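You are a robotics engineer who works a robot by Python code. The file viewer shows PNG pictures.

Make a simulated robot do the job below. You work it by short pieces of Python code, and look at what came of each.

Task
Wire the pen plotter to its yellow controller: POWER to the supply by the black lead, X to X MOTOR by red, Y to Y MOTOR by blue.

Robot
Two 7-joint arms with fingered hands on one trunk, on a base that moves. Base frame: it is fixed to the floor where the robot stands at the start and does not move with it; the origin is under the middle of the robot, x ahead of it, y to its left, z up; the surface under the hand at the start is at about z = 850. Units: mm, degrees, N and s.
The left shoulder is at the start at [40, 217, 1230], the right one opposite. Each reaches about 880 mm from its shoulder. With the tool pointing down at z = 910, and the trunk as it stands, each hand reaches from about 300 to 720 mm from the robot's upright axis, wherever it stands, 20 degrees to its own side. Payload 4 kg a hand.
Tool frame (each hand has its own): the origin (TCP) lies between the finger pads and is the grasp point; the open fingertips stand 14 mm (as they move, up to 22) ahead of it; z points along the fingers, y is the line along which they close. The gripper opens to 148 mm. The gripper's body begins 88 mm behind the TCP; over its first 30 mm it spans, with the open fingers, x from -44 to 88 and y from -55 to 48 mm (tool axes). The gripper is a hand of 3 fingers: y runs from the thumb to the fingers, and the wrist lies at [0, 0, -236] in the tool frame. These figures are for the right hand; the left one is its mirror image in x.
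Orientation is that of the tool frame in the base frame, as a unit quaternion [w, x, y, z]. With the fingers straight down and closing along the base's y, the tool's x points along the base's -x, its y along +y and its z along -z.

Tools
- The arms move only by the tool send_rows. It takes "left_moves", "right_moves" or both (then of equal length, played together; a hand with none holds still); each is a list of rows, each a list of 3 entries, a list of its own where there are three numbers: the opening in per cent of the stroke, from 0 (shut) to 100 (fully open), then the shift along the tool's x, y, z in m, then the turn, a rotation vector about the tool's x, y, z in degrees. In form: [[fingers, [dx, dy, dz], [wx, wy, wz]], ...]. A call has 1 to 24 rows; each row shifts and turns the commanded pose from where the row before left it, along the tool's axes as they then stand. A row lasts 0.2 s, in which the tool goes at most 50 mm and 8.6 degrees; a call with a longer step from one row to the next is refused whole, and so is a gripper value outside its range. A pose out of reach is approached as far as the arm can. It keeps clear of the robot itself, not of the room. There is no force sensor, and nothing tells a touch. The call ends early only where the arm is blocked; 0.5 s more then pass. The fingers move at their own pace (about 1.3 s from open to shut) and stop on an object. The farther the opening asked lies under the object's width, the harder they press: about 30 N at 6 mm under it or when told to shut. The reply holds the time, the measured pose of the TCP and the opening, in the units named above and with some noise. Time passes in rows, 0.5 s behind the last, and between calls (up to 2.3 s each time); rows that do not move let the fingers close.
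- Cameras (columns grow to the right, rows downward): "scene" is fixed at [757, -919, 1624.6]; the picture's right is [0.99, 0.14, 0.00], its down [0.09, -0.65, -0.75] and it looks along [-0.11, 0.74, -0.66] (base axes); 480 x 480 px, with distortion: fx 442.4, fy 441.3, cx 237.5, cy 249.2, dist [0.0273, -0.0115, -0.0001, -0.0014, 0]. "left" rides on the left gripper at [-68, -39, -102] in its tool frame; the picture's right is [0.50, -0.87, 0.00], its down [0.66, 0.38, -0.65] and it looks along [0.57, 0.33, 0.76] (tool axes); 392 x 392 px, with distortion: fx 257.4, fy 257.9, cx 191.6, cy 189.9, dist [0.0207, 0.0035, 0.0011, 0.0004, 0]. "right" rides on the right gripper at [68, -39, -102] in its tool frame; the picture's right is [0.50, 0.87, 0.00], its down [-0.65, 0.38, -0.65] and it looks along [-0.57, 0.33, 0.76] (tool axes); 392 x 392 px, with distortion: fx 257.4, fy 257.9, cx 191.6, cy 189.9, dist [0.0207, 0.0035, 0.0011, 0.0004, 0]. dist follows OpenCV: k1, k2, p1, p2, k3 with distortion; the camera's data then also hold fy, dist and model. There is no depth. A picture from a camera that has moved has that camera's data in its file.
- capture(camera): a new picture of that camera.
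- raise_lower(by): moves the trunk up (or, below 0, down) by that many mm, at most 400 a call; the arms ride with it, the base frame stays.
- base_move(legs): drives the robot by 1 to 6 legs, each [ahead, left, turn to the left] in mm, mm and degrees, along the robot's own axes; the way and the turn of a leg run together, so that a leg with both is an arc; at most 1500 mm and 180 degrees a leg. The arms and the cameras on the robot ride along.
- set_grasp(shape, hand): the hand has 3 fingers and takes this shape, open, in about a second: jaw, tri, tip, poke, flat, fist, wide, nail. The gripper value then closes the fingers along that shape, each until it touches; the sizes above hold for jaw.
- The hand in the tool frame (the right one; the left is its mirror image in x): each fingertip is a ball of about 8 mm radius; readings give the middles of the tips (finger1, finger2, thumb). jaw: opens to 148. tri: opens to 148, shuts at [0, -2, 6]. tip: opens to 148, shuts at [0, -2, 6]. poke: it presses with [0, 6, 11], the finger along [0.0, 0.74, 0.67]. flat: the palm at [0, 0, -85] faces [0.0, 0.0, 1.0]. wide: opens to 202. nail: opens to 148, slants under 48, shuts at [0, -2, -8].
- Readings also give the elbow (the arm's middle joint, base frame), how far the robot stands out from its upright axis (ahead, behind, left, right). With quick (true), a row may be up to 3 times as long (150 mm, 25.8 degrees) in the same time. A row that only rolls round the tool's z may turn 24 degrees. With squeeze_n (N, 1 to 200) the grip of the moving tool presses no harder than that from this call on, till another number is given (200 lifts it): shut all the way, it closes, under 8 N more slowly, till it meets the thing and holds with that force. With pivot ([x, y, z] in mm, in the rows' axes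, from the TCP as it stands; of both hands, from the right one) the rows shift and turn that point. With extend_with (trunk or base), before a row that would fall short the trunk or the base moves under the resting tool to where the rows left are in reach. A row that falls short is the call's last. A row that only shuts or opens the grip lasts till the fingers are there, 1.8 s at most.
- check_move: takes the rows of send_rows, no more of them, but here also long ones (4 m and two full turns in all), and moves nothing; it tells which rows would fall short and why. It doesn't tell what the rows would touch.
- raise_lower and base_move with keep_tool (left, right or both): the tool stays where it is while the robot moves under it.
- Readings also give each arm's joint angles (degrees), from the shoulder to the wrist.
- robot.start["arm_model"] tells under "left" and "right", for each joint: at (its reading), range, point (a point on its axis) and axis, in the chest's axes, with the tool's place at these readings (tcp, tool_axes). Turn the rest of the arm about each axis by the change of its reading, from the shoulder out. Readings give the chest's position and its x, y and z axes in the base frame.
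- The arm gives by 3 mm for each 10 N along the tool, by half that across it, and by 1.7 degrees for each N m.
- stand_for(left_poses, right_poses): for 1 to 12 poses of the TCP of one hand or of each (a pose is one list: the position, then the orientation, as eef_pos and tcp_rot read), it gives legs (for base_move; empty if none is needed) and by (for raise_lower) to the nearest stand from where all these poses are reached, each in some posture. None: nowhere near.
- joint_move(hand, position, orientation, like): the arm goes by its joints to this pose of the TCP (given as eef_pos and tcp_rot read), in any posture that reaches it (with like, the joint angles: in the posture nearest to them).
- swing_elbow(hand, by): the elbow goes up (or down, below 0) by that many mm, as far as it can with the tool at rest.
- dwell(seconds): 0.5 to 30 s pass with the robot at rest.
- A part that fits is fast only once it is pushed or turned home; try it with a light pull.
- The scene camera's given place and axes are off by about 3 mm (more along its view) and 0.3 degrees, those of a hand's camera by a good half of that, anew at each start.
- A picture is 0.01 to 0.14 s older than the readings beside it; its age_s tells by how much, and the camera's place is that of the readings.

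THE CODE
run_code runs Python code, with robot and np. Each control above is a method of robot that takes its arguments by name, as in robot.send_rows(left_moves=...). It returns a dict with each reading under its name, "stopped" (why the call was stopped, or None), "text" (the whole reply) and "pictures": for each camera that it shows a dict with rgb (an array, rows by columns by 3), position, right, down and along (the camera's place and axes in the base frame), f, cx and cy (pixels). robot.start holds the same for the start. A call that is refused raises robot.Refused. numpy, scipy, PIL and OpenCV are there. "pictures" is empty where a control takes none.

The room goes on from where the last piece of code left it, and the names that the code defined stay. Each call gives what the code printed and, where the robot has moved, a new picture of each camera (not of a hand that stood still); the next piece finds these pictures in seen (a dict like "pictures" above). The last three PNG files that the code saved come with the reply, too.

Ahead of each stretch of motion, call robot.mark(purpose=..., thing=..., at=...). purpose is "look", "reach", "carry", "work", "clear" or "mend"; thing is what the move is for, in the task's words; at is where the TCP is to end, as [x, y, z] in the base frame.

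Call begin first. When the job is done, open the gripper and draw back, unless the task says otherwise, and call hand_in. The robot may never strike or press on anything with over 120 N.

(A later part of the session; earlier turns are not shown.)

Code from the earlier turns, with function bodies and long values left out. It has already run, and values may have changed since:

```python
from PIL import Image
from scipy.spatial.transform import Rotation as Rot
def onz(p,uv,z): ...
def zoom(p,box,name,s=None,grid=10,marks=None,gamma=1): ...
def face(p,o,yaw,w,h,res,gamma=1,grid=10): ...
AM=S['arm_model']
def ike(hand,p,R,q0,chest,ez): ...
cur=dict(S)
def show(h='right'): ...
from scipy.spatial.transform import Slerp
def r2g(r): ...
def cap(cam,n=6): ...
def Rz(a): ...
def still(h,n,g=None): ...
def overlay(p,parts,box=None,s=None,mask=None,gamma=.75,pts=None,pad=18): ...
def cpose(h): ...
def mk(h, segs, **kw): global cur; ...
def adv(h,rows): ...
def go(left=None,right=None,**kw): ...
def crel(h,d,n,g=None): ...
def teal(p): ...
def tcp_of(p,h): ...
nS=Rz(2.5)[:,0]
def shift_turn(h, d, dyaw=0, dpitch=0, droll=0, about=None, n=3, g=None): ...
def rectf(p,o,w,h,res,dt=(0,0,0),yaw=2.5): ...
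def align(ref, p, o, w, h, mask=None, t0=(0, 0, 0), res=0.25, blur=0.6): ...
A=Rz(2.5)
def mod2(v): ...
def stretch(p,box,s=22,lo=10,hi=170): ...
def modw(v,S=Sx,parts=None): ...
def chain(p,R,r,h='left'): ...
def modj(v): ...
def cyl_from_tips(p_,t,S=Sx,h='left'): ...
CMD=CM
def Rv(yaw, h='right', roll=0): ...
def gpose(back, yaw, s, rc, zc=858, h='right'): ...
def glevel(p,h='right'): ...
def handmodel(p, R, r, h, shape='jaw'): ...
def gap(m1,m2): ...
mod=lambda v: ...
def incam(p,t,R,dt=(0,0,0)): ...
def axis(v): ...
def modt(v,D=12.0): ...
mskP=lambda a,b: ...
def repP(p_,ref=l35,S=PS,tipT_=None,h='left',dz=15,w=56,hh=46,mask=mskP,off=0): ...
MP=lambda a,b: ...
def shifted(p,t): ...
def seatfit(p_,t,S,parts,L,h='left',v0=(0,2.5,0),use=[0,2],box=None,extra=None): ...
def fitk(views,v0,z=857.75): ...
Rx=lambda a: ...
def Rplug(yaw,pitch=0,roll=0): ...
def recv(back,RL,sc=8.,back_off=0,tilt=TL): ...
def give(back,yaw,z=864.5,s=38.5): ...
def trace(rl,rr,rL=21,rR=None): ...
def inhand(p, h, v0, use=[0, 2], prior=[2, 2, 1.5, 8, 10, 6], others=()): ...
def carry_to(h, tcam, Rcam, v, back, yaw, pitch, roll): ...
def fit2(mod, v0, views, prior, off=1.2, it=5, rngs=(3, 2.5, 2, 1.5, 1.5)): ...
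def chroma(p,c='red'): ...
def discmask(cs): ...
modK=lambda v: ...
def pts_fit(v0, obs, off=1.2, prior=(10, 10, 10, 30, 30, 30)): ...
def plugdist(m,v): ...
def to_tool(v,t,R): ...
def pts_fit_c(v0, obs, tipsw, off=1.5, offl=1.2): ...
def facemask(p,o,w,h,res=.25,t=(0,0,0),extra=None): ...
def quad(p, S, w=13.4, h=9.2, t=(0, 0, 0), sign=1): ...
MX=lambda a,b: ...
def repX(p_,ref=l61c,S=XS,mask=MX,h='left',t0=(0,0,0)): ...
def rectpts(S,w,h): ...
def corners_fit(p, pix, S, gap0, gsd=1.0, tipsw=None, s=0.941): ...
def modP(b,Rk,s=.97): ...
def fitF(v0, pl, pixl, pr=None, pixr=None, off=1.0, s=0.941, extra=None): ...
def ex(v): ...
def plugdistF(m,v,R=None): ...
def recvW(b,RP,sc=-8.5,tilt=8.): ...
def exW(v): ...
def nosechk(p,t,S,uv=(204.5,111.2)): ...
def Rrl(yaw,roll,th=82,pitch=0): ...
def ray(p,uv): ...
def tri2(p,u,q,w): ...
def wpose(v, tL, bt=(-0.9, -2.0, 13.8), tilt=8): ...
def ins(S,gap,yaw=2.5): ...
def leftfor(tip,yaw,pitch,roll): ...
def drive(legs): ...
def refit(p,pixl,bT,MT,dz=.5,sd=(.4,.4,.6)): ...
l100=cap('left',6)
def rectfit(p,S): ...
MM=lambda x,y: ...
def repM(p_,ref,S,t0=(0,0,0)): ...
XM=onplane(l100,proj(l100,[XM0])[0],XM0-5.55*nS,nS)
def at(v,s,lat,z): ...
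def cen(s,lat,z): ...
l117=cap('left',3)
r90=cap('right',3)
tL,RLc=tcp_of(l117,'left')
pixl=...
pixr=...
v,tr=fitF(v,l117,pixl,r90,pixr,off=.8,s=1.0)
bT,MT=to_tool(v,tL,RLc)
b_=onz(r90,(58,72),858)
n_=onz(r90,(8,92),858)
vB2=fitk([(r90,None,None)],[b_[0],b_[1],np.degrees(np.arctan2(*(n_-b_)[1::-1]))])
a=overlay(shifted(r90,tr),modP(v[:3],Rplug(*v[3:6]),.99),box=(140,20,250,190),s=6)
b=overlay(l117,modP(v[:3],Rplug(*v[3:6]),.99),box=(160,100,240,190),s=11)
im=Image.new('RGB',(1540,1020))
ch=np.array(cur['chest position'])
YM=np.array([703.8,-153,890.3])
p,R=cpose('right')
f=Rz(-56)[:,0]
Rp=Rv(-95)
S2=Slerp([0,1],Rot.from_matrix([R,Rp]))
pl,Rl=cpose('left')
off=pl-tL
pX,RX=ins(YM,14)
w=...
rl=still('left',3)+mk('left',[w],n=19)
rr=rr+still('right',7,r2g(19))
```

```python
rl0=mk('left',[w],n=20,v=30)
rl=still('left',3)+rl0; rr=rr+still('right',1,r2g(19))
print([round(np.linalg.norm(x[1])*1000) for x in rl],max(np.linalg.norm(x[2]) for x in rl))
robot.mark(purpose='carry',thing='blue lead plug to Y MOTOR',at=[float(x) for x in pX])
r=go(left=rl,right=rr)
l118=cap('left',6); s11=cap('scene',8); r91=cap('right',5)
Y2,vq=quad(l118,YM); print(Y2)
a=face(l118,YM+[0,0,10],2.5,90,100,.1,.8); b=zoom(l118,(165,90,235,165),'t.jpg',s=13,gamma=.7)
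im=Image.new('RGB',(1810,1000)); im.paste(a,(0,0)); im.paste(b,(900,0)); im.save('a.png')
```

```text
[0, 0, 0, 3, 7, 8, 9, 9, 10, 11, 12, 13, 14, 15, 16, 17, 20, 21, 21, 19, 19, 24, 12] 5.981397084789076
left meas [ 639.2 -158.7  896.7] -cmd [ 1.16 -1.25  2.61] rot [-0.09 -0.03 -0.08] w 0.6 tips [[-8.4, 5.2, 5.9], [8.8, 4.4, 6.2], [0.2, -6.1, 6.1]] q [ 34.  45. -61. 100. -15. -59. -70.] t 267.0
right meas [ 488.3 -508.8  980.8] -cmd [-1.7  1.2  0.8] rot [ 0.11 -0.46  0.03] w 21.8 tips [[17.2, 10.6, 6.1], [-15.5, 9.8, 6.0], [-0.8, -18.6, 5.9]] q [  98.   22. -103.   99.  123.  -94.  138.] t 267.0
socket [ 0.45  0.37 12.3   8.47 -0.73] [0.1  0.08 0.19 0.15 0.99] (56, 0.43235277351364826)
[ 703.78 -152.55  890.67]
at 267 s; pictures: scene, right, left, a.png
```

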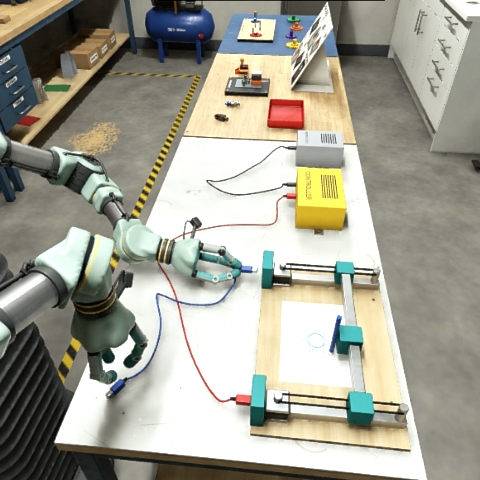

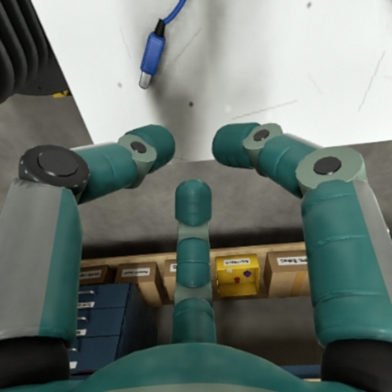

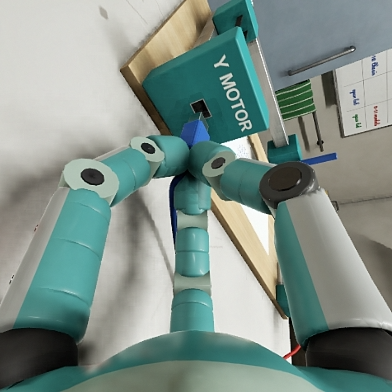

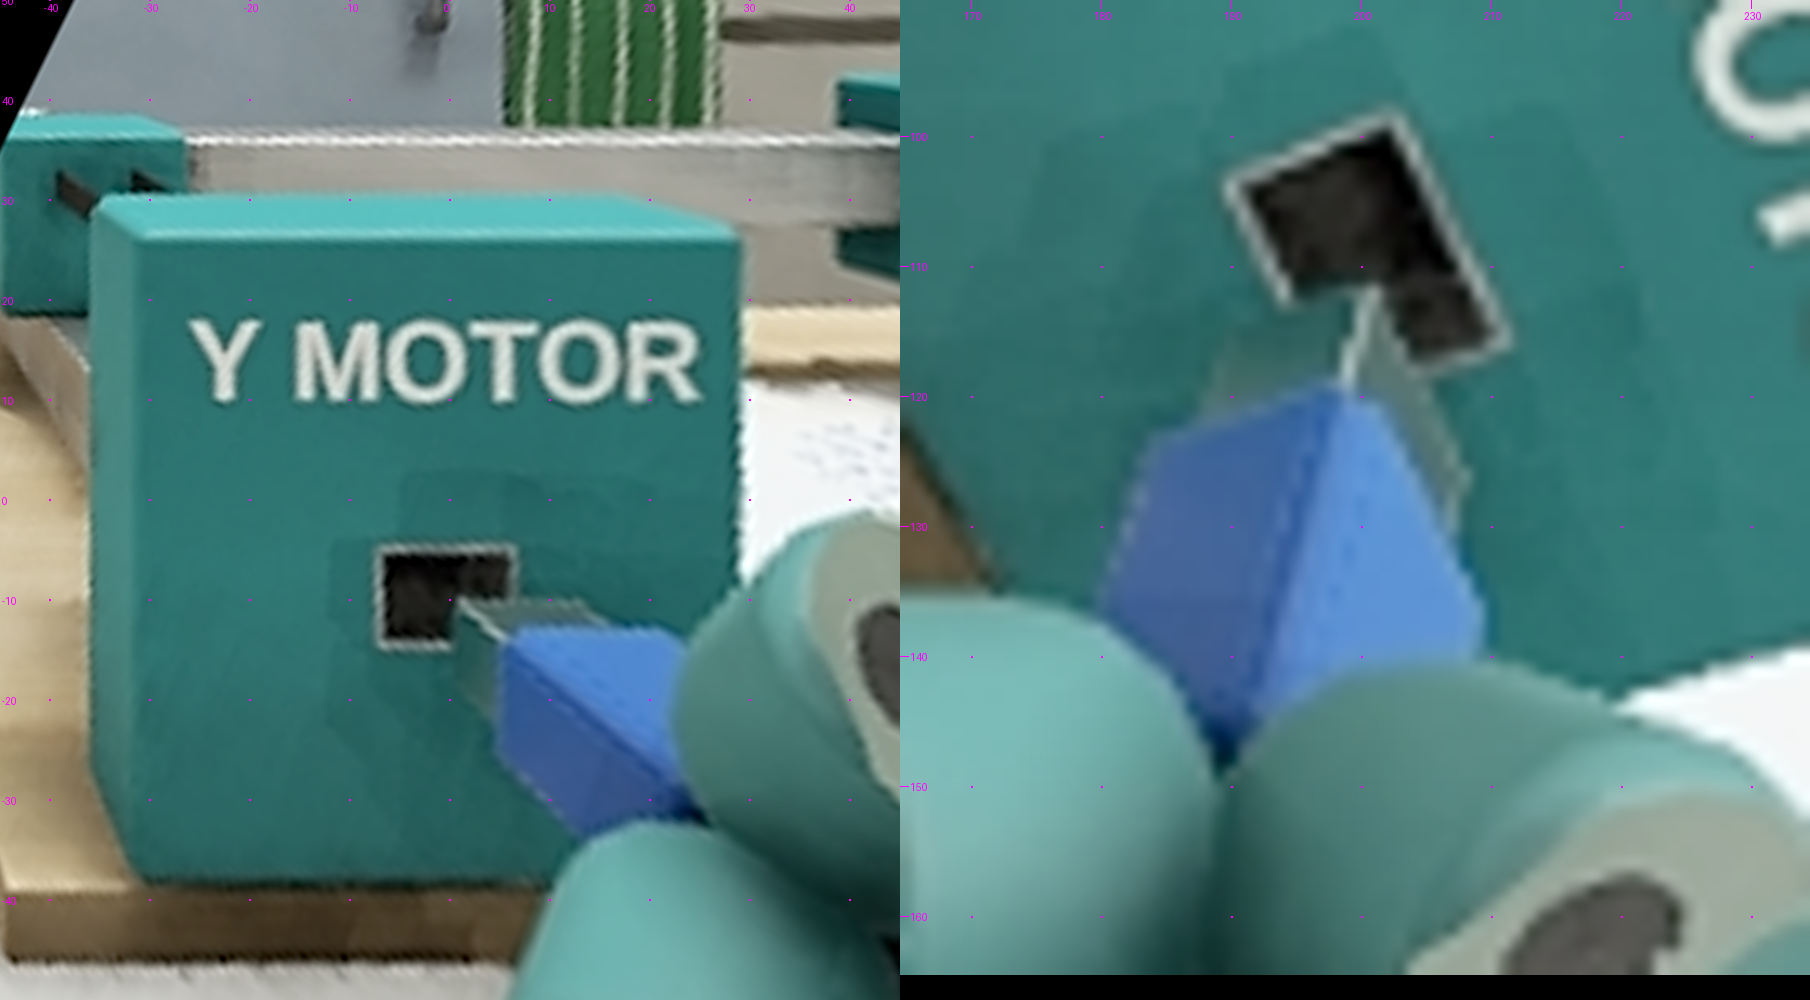

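```python
ref=shifted(l100,Y2-XM)
MO=lambda x,y:((y>20)&(y<27.5)&(abs(x)<28))|((x<-26)&(x>-31.5)&(y<25)&(y>-30))|((x>27)&(x<33)&(y>18)&(y<24))|((x>-10)&(x<-2)&(y<0)&(y>-18))|((y>-8)&(y<0)&(abs(x)<10))|((y<-34)&(y>-39)&(x<-2)&(x>-28))
t,c=align(ref,l118,Y2+[0,0,10],70,84,MO); print(t,c)
pixl={'fTL':(199.3,118.4),'fBL':(183.7,123.2),'fTR':(209.7,136.4),'nTL':(201.3,111.2),'nBL':(189.9,115.2),'nTR':(208.5,125.7),'bTL':(190.7,144.5)}
bT,MT=refit(l118,pixl,bT,MT,dz=.3,sd=(.5,.5,.5)); tipT=bT+38.5*MT[:,0]
YMc=Y2-t; tp,R_=tcp_of(l118,'left'); print(YMc, A.T@(YMc-tp-R_@tipT),'yaw,-pitch,roll',Rot.from_matrix(A.T@R_@MT@Rx(-90)).as_euler('ZYX',degrees=True))
Rp_=R_@MT@Rx(-90); bw=tp+R_@bT
blk=np.array([YMc+A@[a,b,c] for a in (0,22) for b in (-30,30) for c in (-28.3,35.7)])
overlay(s11,modP(bw,Rp_,.99)+[blk],box=(232,245,282,295),s=18,gamma=1).save('a.png')
```

```text
[-0.48  0.23  0.26] 0.96703565
plug [ 653.17 -155.91  892.11    2.32   -0.51   -0.84    0.      0.      0.  ] sd [0.43 0.3  0.31 0.55 0.55 1.31] res [ 0.  -1.1 -1.1  1.2  0.5  1.6 -1.1 -1.1  0.9 -1.   0.5  0.8  0.6 -0.5
  0.   0.   0.   0.2  0.6  0.1]
back [-1.54  1.19 13.74] tip [-1.06 -6.42 50.66] yaw,pitch,roll with the hand at Rg(0,76) [-0.72 -2.36 91.94]
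[ 704.26 -152.78  890.41] [12.68  1.03 -1.35] yaw,-pitch,roll [-0.18  0.51 -0.84]
at 267 s; pictures: a.png
```

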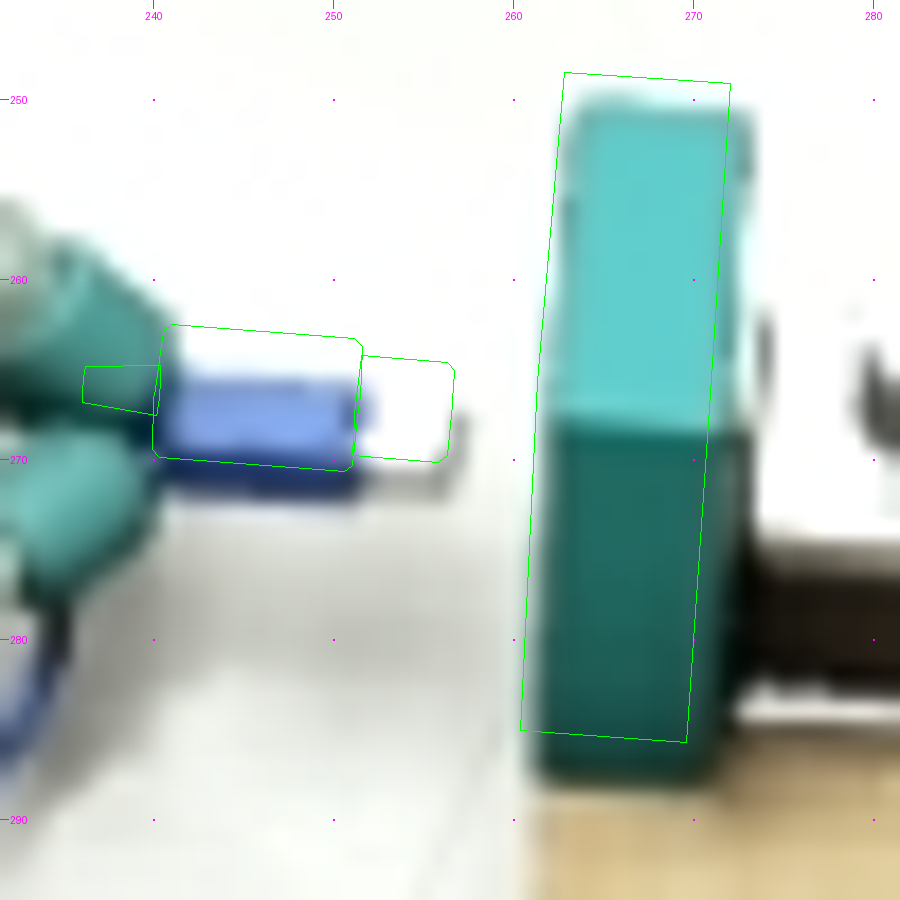

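```python
YM=YMc.copy()
robot.mark(purpose='work',thing='blue lead plug into Y MOTOR',at=[float(x) for x in cpose('left')[0]+25*nS])
r=go(left=shift_turn('left',[10.2,.8,-1.0],dpitch=.4,droll=.5,about=R_@tipT,n=3))
l119=cap('left',6)
t,o=repM(l119,l118,YM)
face(shifted(l119,t),YM,2.5,36,30,.04,.8,grid=2).save('a.png')
a=zoom(l118,(175,100,225,150),'t.jpg',s=16,gamma=.7); b=zoom(l119,(175,100,225,150),'t.jpg',s=16,gamma=.7)
im=Image.new('RGB',(1600,800)); im.paste(a,(0,0)); im.paste(b,(800,0)); im.save('b.png')
```

```text
left meas [ 649.2 -157.3  894.9] -cmd [ 1.03 -1.05  2.19] rot [-0.13  0.02 -0.01] w 0.6 tips [[-8.4, 5.2, 5.9], [8.8, 4.4, 6.2], [0.2, -6.1, 6.1]] q [ 34.  44. -62.  98. -16. -57. -70.] t 268.0
shift [-0.17  1.43  0.43] 0.983 socket from the tip as held (in,left,up) [ 3.66 -0.4  -0.41]
at 268 s; pictures: scene, left, a.png, b.png
```

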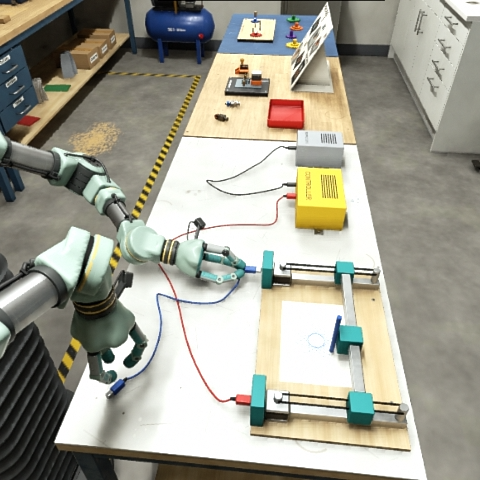

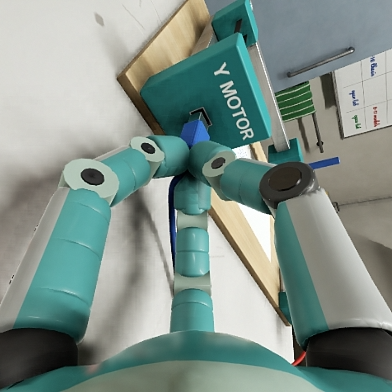

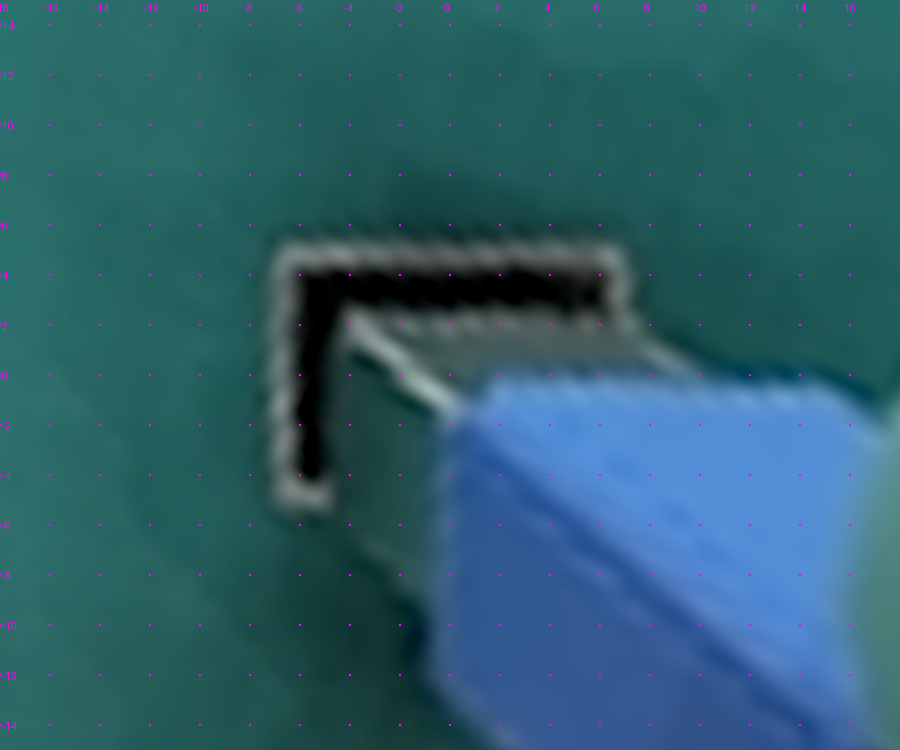

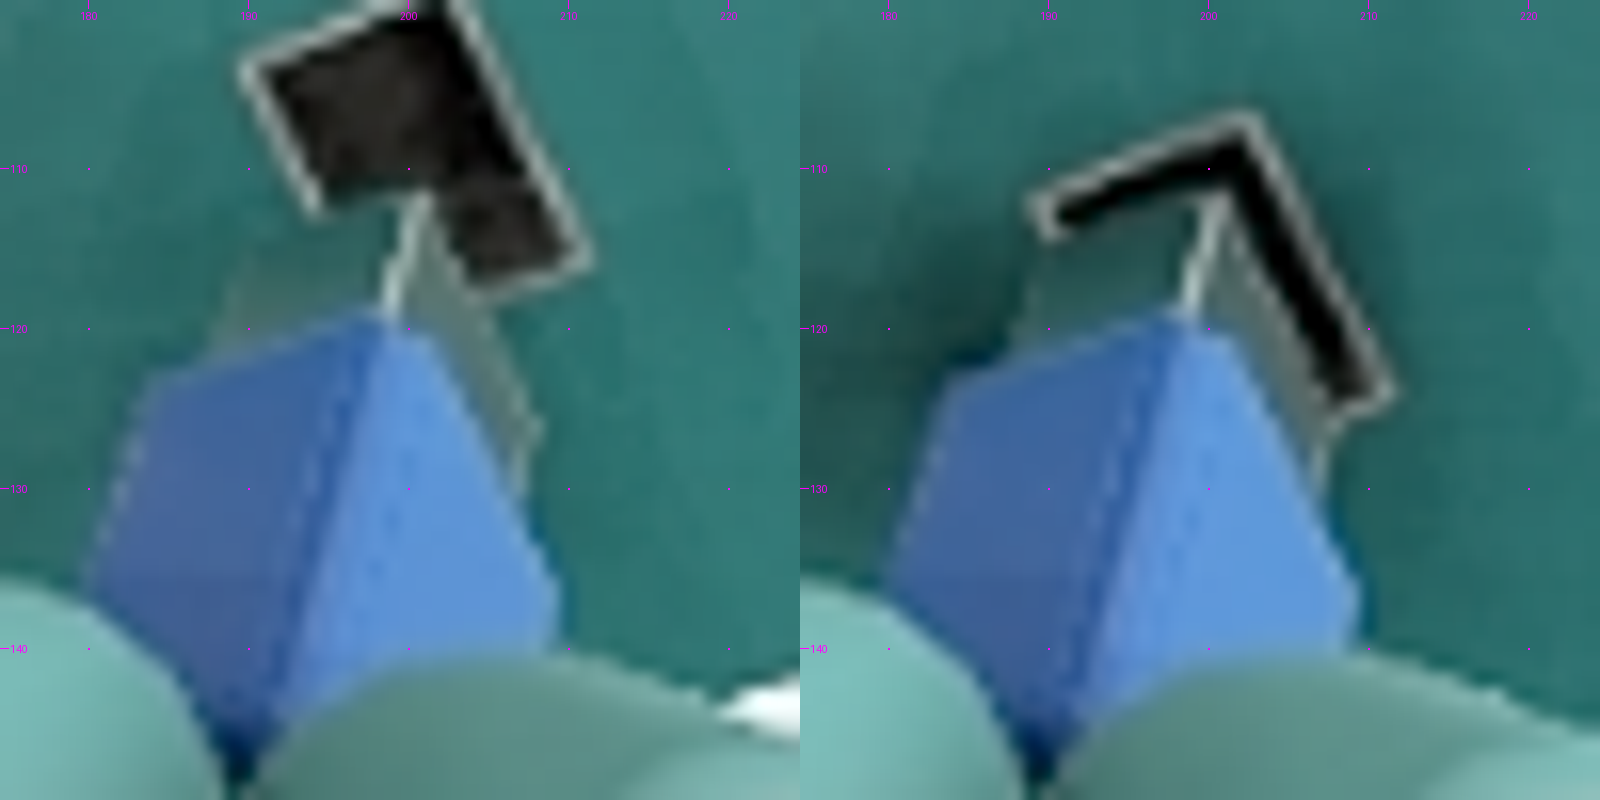

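```python
r=go(left=shift_turn('left',[6.5,-.3,-.3],droll=-1.2,about=R_@tipT,n=4))
l120=cap('left',5)
t,o=repM(l120,l118,YM,t0=t)
a=face(shifted(l120,t),YM,2.5,32,32,.04,.8,grid=2); b=zoom(l120,(175,100,225,150),'t.jpg',s=16,gamma=.7)
im=Image.new('RGB',(1600,800)); im.paste(a,(0,0)); im.paste(b,(800,0)); im.save('b.png')
```

```text
left meas [ 654.3 -157.3  893.7] -cmd [-0.37 -1.13  1.26] rot [0.09 0.11 0.04] w 0.7 tips [[-8.4, 5.2, 5.9], [8.8, 4.4, 6.2], [0.2, -6.1, 6.1]] q [ 35.  44. -61.  96. -16. -56. -70.] t 269.4
shift [ 0.63  0.97 -0.03] 0.971 socket from the tip as held (in,left,up) [-1.99 -0.13  1.33]
at 269 s; pictures: scene, left, b.png
```

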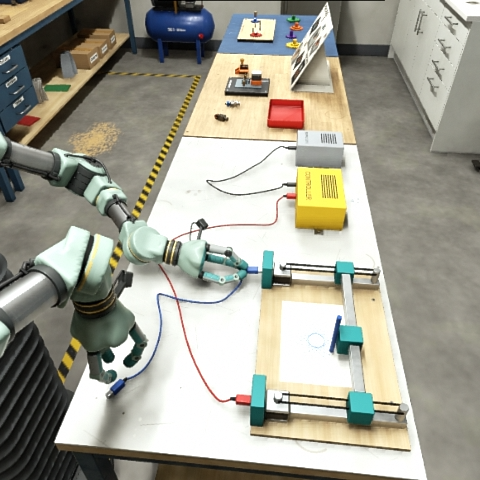

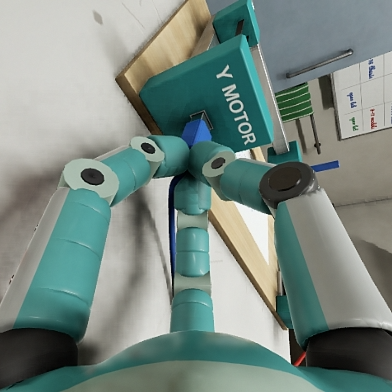

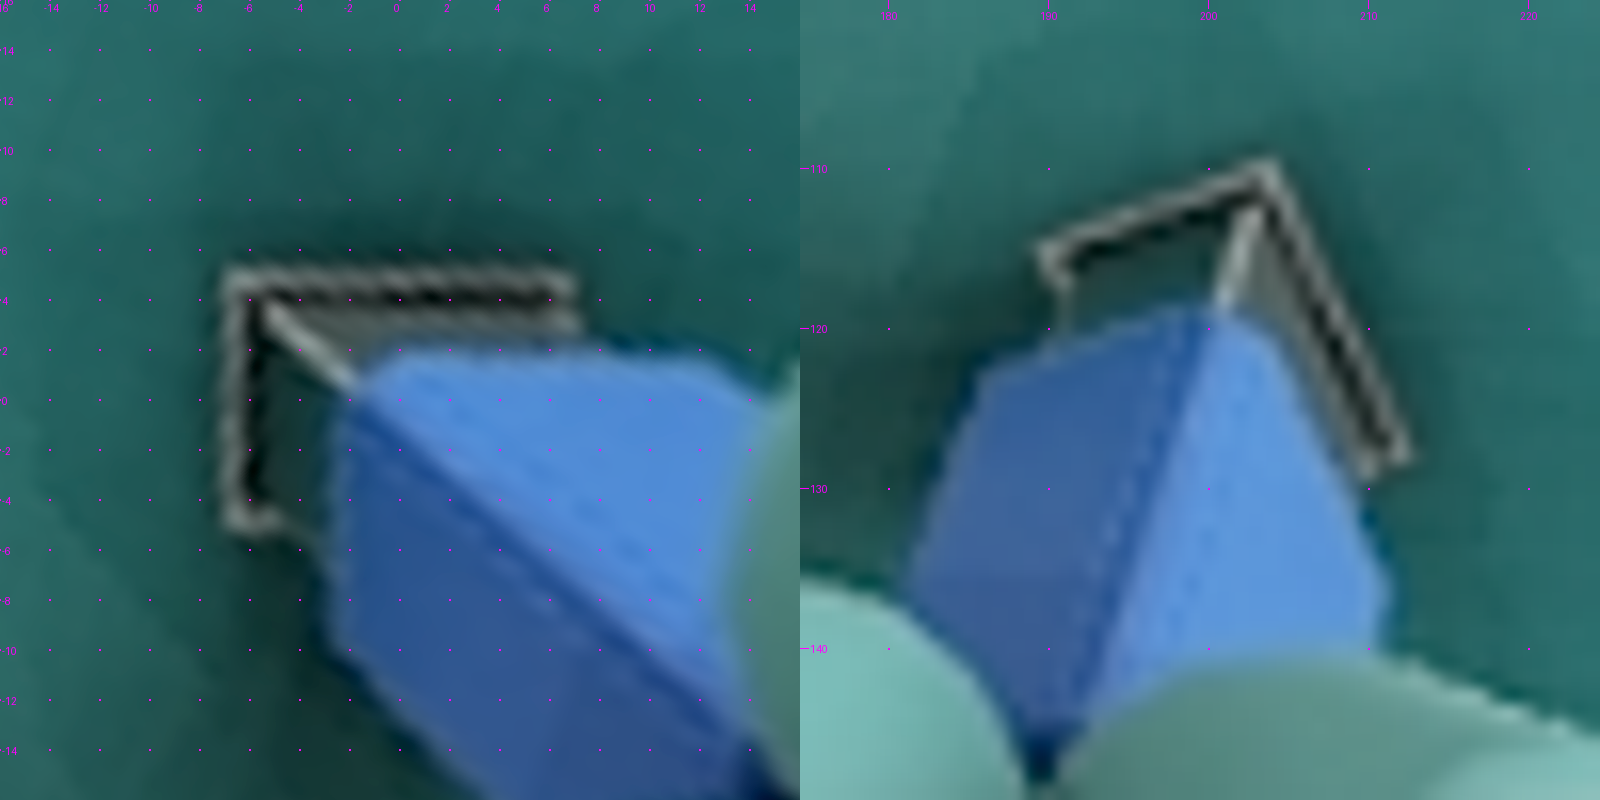

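```python
rows=shift_turn('left',[2,0,.9],n=1); keep=CMD['left']; CMD['left']=adv('left',rows); rows+=shift_turn('left',[9,0,0],n=5); CMD['left']=keep
r=go(left=rows)
l121=cap('left',4)
t,o=repM(l121,l118,YM,t0=t)
a=face(shifted(l121,t),YM,2.5,32,32,.04,.8,grid=2); b=zoom(l121,(175,100,225,150),'t.jpg',s=16,gamma=.7)
im=Image.new('RGB',(1600,800)); im.paste(a,(0,0)); im.paste(b,(800,0)); im.save('b.png')
```

```text
left meas [ 660.5 -157.9  893.1] -cmd [-5.16 -2.21 -0.24] rot [0.09 0.34 0.03] w 0.6 tips [[-8.4, 5.2, 5.9], [8.8, 4.4, 6.2], [0.2, -6.2, 4.8]] q [ 36.  43. -62.  95. -16. -54. -70.] t 270.9
shift [-0.56  1.65  0.45] 0.953 socket from the tip as held (in,left,up) [-6.83 -0.14  1.7 ]
at 271 s; pictures: scene, left, b.png
```

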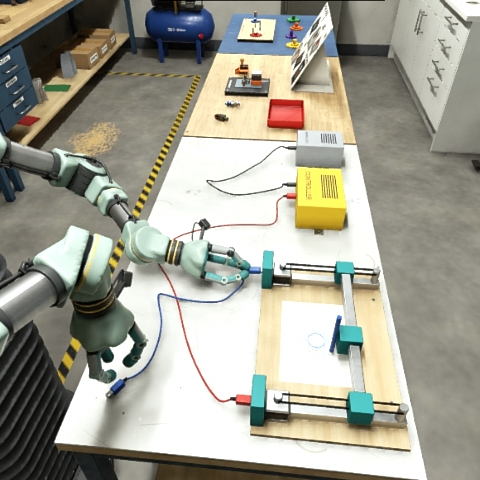

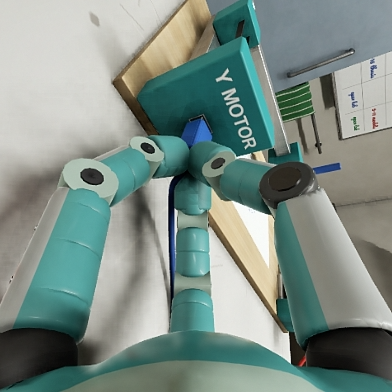

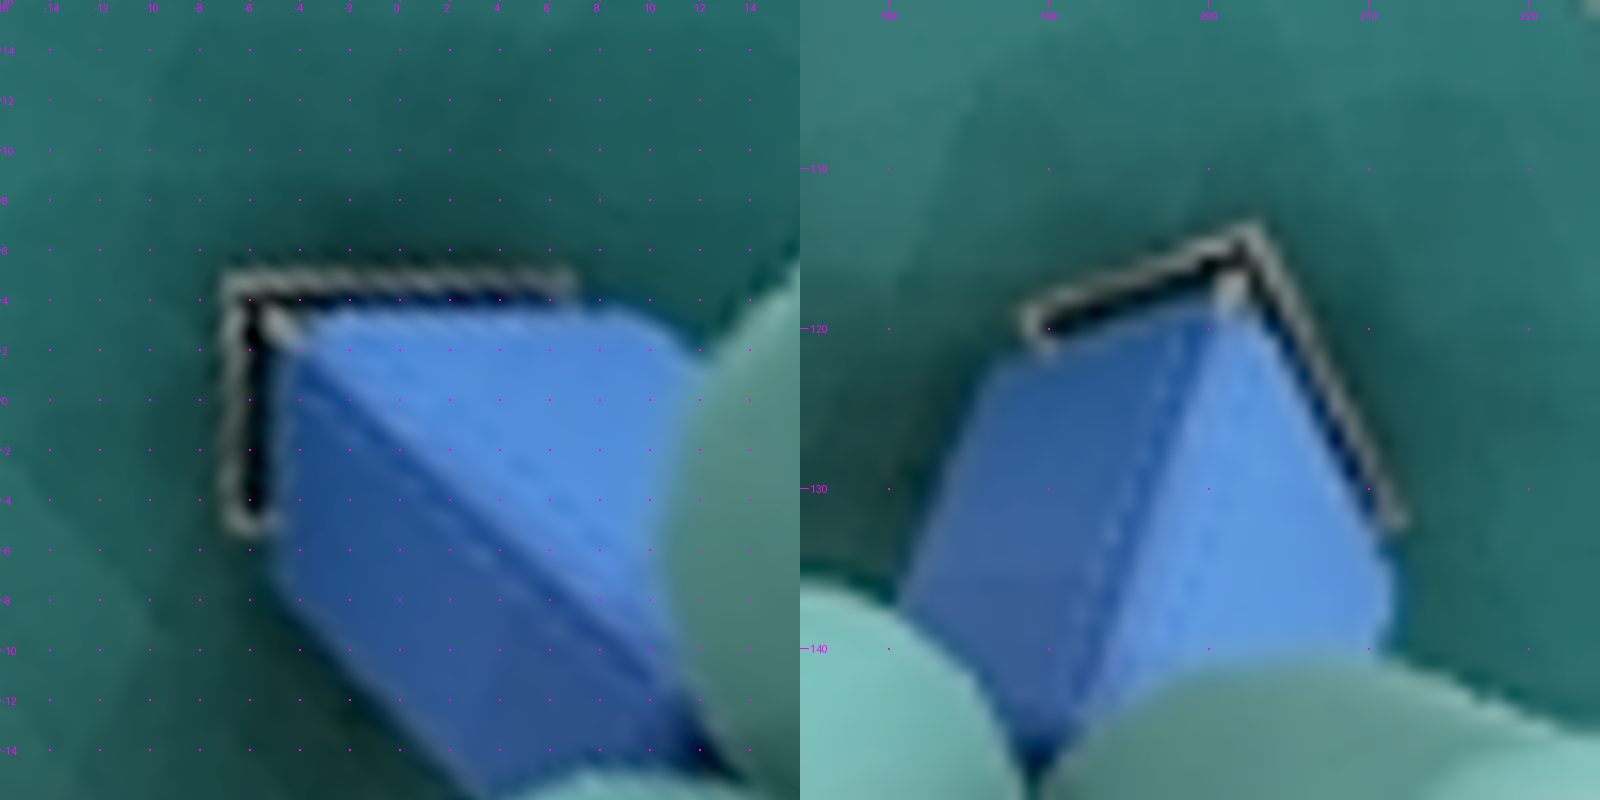

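```python
r=go(left=shift_turn('left',[8.8,0,1.0],n=6))
l122=cap('left',4); s12=cap('scene',6)
t,o=repM(l122,l118,YM,t0=t)
a=face(shifted(l122,t),YM,2.5,32,32,.04,.8,grid=2); b=zoom(s12,(232,245,282,295),'t.jpg',s=16)
im=Image.new('RGB',(1600,800)); im.paste(a,(0,0)); im.paste(b,(800,0)); im.save('b.png')
```

```text
left meas [ 664.4 -156.8  893.1] -cmd [-10.05  -1.5   -1.24] rot [ 0.11  0.61 -0.27] w 1.9 tips [[-9.0, 5.7, 5.0], [8.8, 4.4, 6.2], [-0.3, -4.5, 5.3]] q [ 37.  43. -62.  93. -16. -53. -71.] t 272.2
shift [-0.11  1.17  1.05] 0.892 socket from the tip as held (in,left,up) [-10.9   -0.48   1.16]
at 272 s; pictures: scene, left, b.png
```

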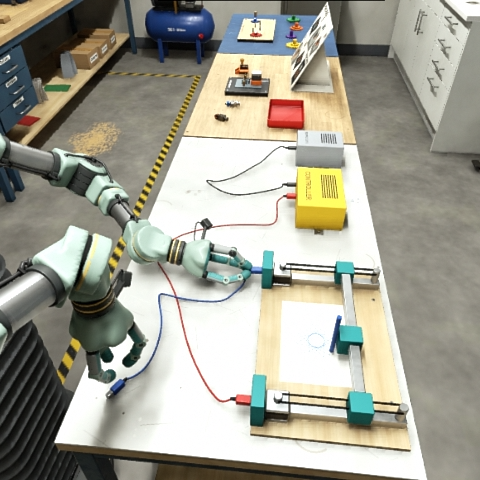

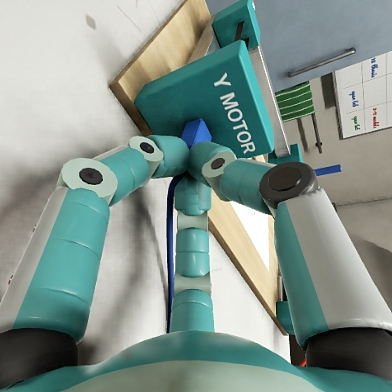

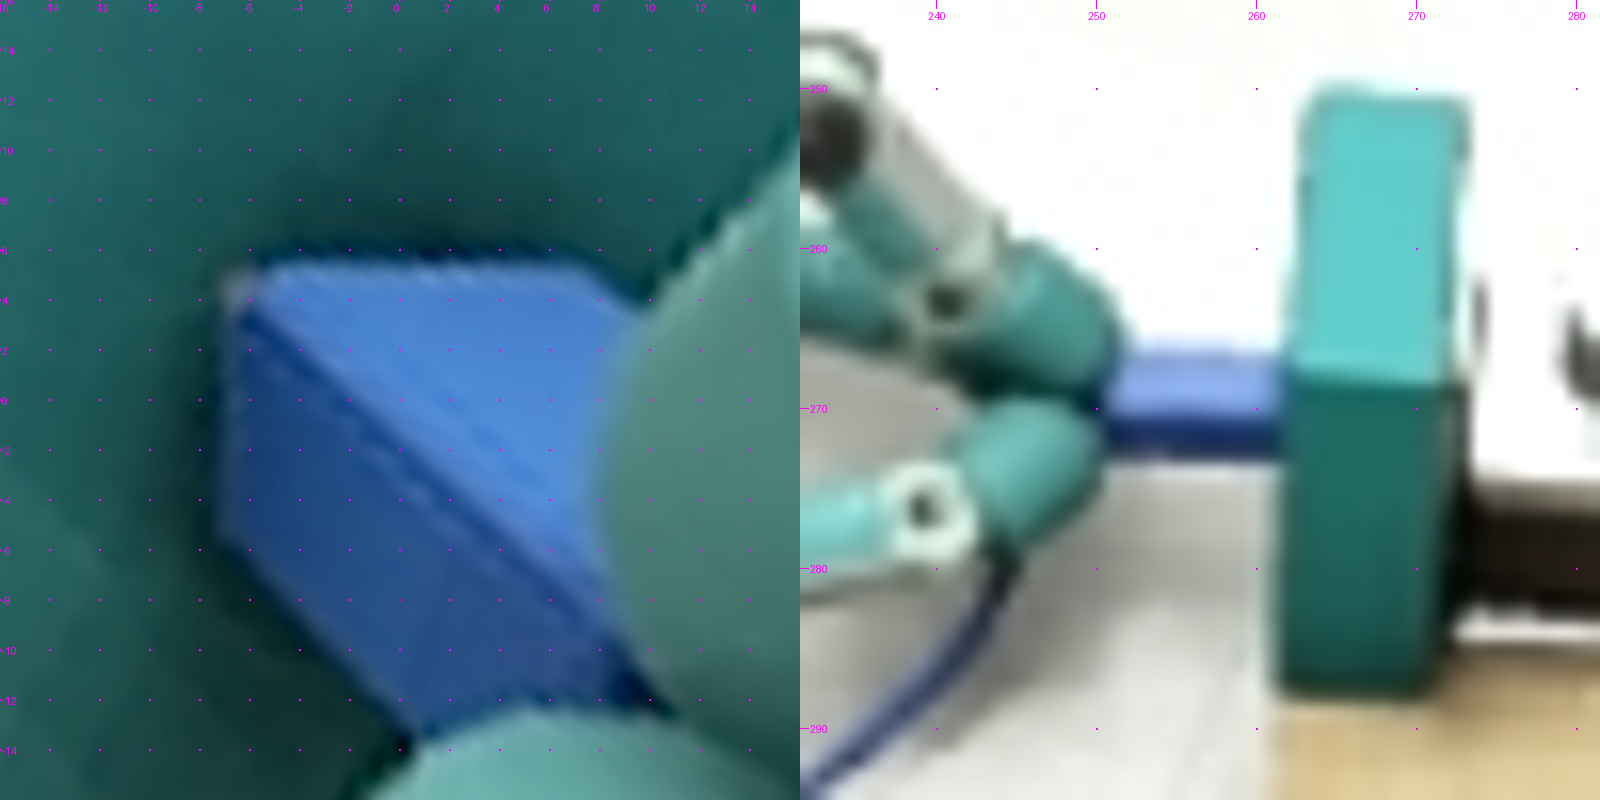

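```python
r=go(left=shift_turn('left',[-12.8,0,-.5],n=5))
l123=cap('left',4); s13=cap('scene',6)
t,o=repM(l123,l118,YM,t0=t)
a=face(shifted(l123,t),YM,2.5,32,32,.04,.8,grid=2); b=zoom(s13,(232,245,282,295),'t.jpg',s=16)
im=Image.new('RGB',(1600,800)); im.paste(a,(0,0)); im.paste(b,(800,0)); im.save('b.png')
r92=cap('right',5); vB2=fitk([(r92,None,None)],vB2); overlay(r92,modK([vB2[0],vB2[1],857.75,vB2[2],0,0]),s=9,pad=20).save('a.png')
```

```text
left meas [ 662.9 -155.8  894.9] -cmd [1.24 0.06 1.06] rot [ 0.19  0.11 -0.09] w 0.7 tips [[-9.5, 4.9, 5.8], [8.8, 4.4, 6.2], [0.7, -6.5, 6.0]] q [ 36.  44. -61.  95. -16. -54. -70.] t 274.0
shift [-1.08  1.74 -0.12] 0.882 socket from the tip as held (in,left,up) [-10.47  -0.84   0.04]
plug [ 466.53 -468.55 -118.49] [0.09 0.12 0.18] (156, 0.40114107478796546)
at 274 s; pictures: scene, b.png, a.png
```

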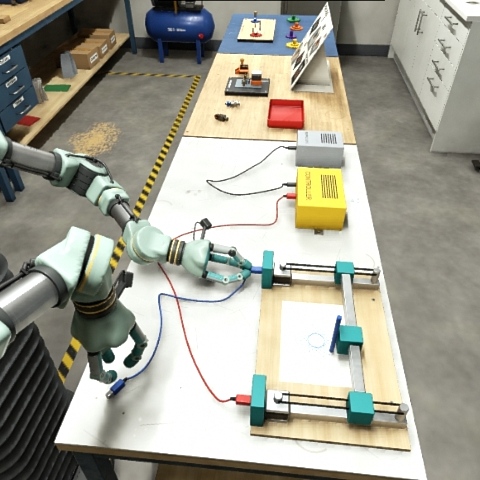

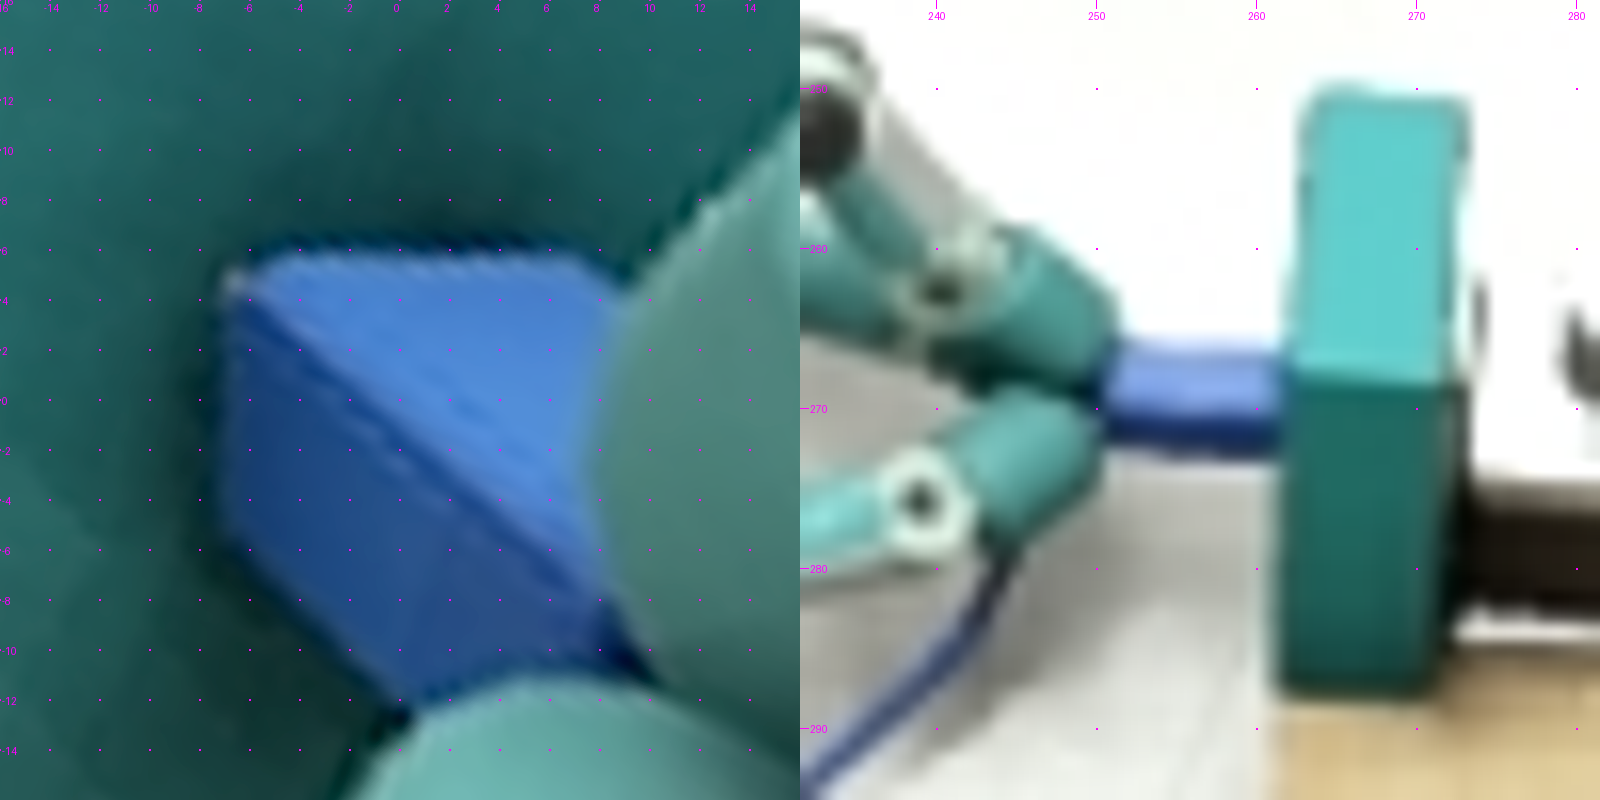

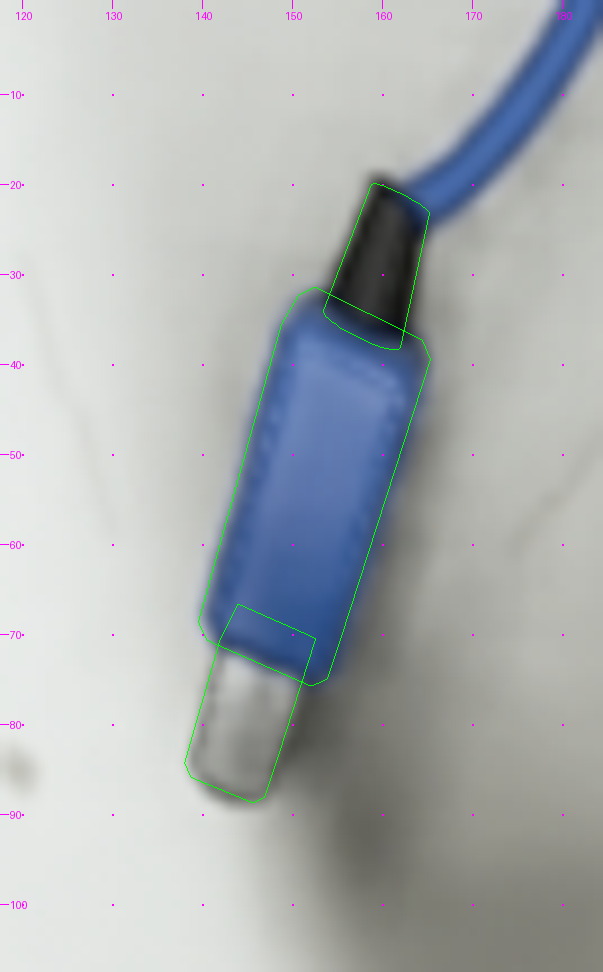

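```python
r=go(left=shift_turn('left',[-2,0,0],n=2))
l124=cap('left',3); s14=cap('scene',6)
t,o=repM(l124,l118,YM,t0=t)
a=face(shifted(l124,t),YM,2.5,32,32,.04,.8,grid=2); b=zoom(s14,(232,245,282,295),'t.jpg',s=16)
im=Image.new('RGB',(1600,800)); im.paste(a,(0,0)); im.paste(b,(800,0)); im.save('b.png')
pl,Rl=cpose('left')
bH=np.array([555,-410,960.]); RLh=Rplug(-50,2,0)
pW,RW=recvW(bH,RLh@Rx(90),sc=-95,tilt=8); print(pW)
w=[(pl-13*nS+[0,0,8],Rl,r2g(24)),(pl-48*nS+[0,-4,44],Rrl(-2,8,80),r2g(23)),([568,-205,954],Rrl(-18,36),r2g(22)),([525,-272,958],Rrl(-36,66),r2g(21)),(pW,RW,r2g(21))]
rl=still('left',1,r2g(22))+mk('left',[dict(wps=[(pl+2*nS,Rl,r2g(22))],n=1,ease=False),dict(wps=w,n=19)])
tR,RR=tcp_of(r92,'right'); offR=CMD['right'][0]-tR
pg,_=give(vB2,vB2[2],z=886,s=40); Rgv=Rv(-113)
rr=still('right',10)+mk('right',[[(pg+offR+[4,0,40],Rgv,r2g(19)),(pg+offR,Rgv,r2g(19))]],n=11)
print(len(rl),len(rr),max(np.linalg.norm(x[2]) for x in rl))
print(robot.check_move(left_moves=rl,right_moves=rr[:-1]+[rr[-1]]+crel('right',[0,0,0],0))['text'])
trace(rl,rr)
```

```text
left meas [ 662.7 -154.2  895.8] -cmd [3.04 1.75 1.96] rot [ 0.08 -0.   -0.07] w 0.3 tips [[-9.5, 4.9, 5.8], [9.2, 4.0, 5.5], [0.7, -6.5, 6.0]] q [ 36.  44. -61.  95. -16. -55. -70.] t 274.8
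shift [-0.59  0.81  0.16] 0.875 socket from the tip as held (in,left,up) [-9.73 -1.57 -1.01]
[ 489.52 -333.26  956.48]
21 21 6.15644126807269
every row is in reach
left fingertips at the last pose, as now bent (base frame): [[498.0, -334.0, 967.0], [498.0, -335.0, 949.0], [491.0, -342.0, 958.0]]
right fingertips at the last pose, as now bent (base frame): [[468.0, -501.0, 879.0], [441.0, -521.0, 879.0], [437.0, -489.0, 879.0]]
[ 660. -156.  894.] [ 490. -510.  980.] [(('wri', 'cam'), np.float64(226.7))] low 865.0 965.0
[ 662. -156.  894.] [ 490. -510.  980.] [(('wri', 'cam'), np.float64(226.4))] low 865.0 965.0
[ 646. -157.  902.] [ 490. -510.  980.] [(('wri', 'cam'), np.float64(225.7))] low 872.0 965.0
[ 627. -159.  922.] [ 490. -510.  980.] [(('wri', 'cam'), np.float64(227.7))] low 893.0 965.0
[ 612. -162.  937.] [ 490. -510.  980.] [(('wri', 'cam'), np.float64(230.7))] low 904.0 965.0
[ 602. -167.  943.] [ 490. -510.  980.] [(('pal', 'cam'), np.float64(233.9))] low 905.0 965.0
[ 593. -174.  947.] [ 490. -510.  980.] [(('pal', 'cam'), np.float64(228.0))] low 905.0 965.0
[ 585. -182.  950.] [ 490. -510.  980.] [(('pal', 'cam'), np.float64(221.5))] low 905.0 965.0
[ 578. -192.  952.] [ 490. -510.  980.] [(('th2', 'cam'), np.float64(209.3))] low 904.0 965.0
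[ 571. -202.  954.] [ 490. -510.  980.] [(('th2', 'cam'), np.float64(197.3))] low 903.0 965.0
[ 563. -211.  955.] [ 486. -509.  978.] [(('th2', 'cam'), np.float64(185.6))] low 902.0 963.0
[ 555. -222.  956.] [ 479. -508.  973.] [(('th2', 'cam'), np.float64(172.7))] low 901.0 958.0
[ 548. -234.  957.] [ 472. -507.  967.] [(('th2', 'cam'), np.float64(159.4))] low 901.0 952.0
[ 540. -246.  957.] [ 467. -507.  959.] [(('th2', 'cam'), np.float64(146.0))] low 901.0 944.0
[ 533. -259.  958.] [ 462. -506.  950.] [(('th2', 'cam'), np.float64(133.2))] low 901.0 936.0
[ 525. -272.  958.] [ 458. -505.  941.] [(('th2', 'cam'), np.float64(121.3))] low 901.0 926.0
[ 517. -285.  958.] [ 454. -505.  931.] [(('th1', 'cam'), np.float64(111.0))] low 901.0 916.0
[ 509. -298.  958.] [ 452. -505.  920.] [(('th1', 'cam'), np.float64(97.4))] low 897.0 906.0
[ 502. -312.  957.] [ 450. -505.  907.] [(('th1', 'cam'), np.float64(81.9))] low 892.0 892.0
[ 494. -326.  957.] [ 449. -505.  892.] [(('th0', 'cam'), np.float64(64.9))] low 888.0 877.0
[ 490. -333.  956.] [ 449. -505.  884.] [(('th0', 'cam'), np.float64(55.7))] low 886.0 869.0
at 275 s; pictures: scene, b.png
```

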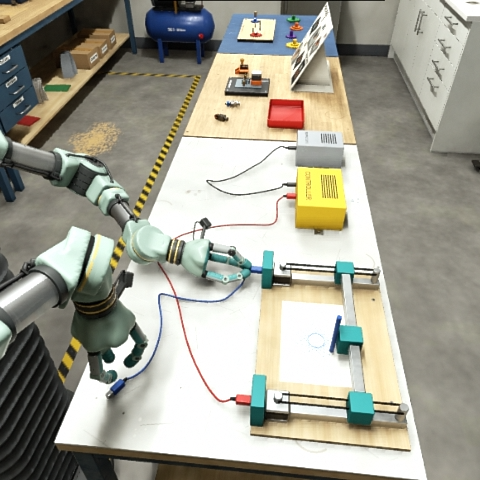

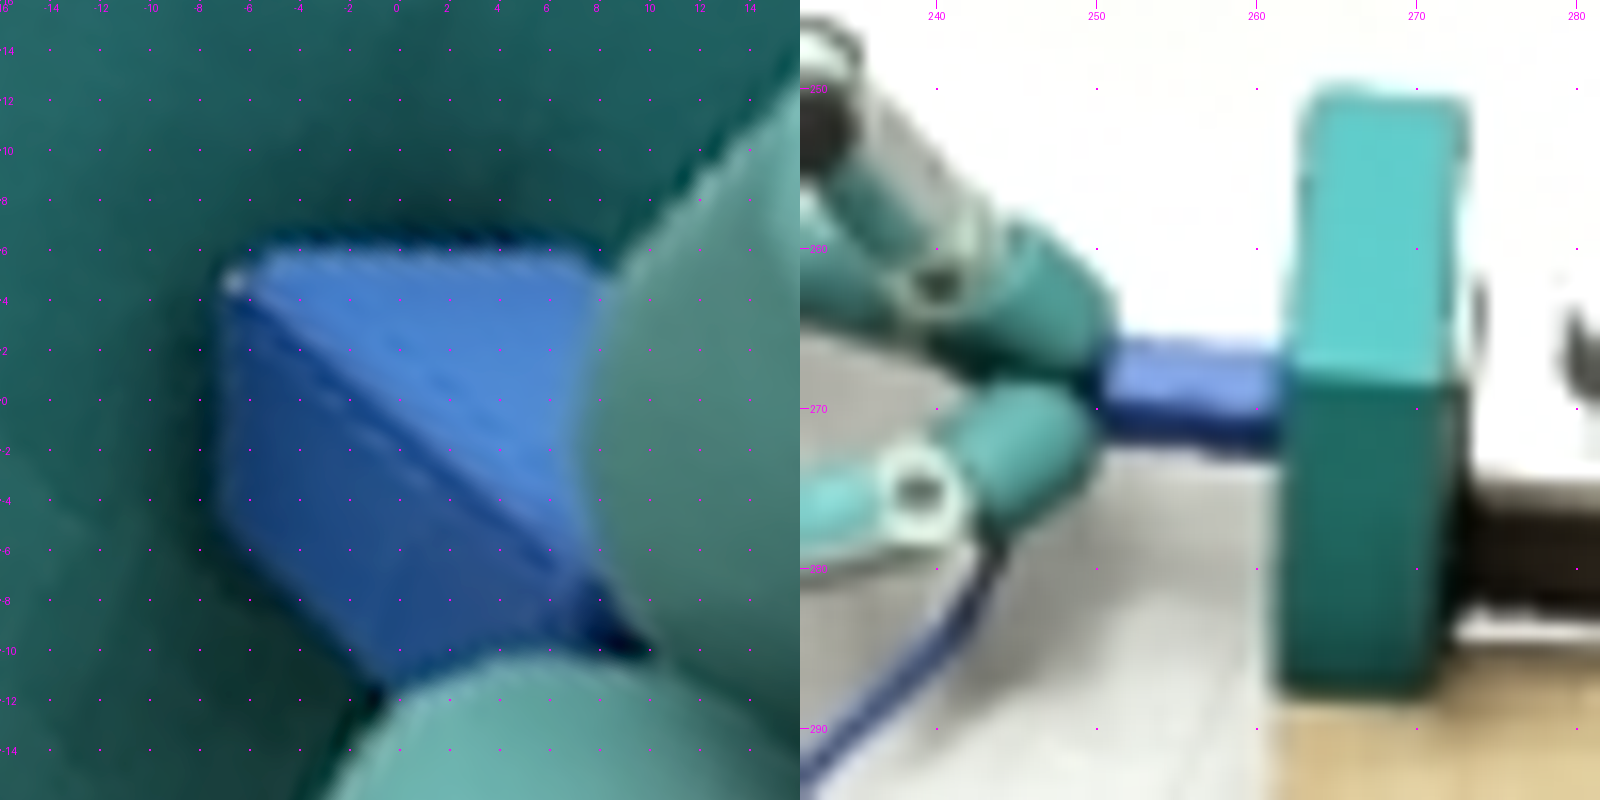

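```python
robot.mark(purpose='clear',thing='blue lead plug in Y MOTOR',at=[627,-159,922])
r=go(left=rl[:4])
l125=cap('left',4); s15=cap('scene',5)
a=zoom(l125,(130,50,230,150),'t.jpg',s=8,gamma=.8); b=zoom(s15,(232,245,282,295),'t.jpg',s=16)
im=Image.new('RGB',(1600,800)); im.paste(a,(0,0)); im.paste(b,(800,0)); im.save('b.png')
```

```text
left meas [ 625.2 -158.5  922.4] -cmd [-1.43  0.18  0.23] rot [-0.16  0.    0.32] w 31.7 tips [[-20.0, 12.1, 5.9], [20.9, 12.2, 6.2], [-0.2, -22.9, 6.0]] q [ 34.  49. -62. 106. -13. -61. -75.] t 277.6
at 278 s; pictures: scene, left, b.png
```

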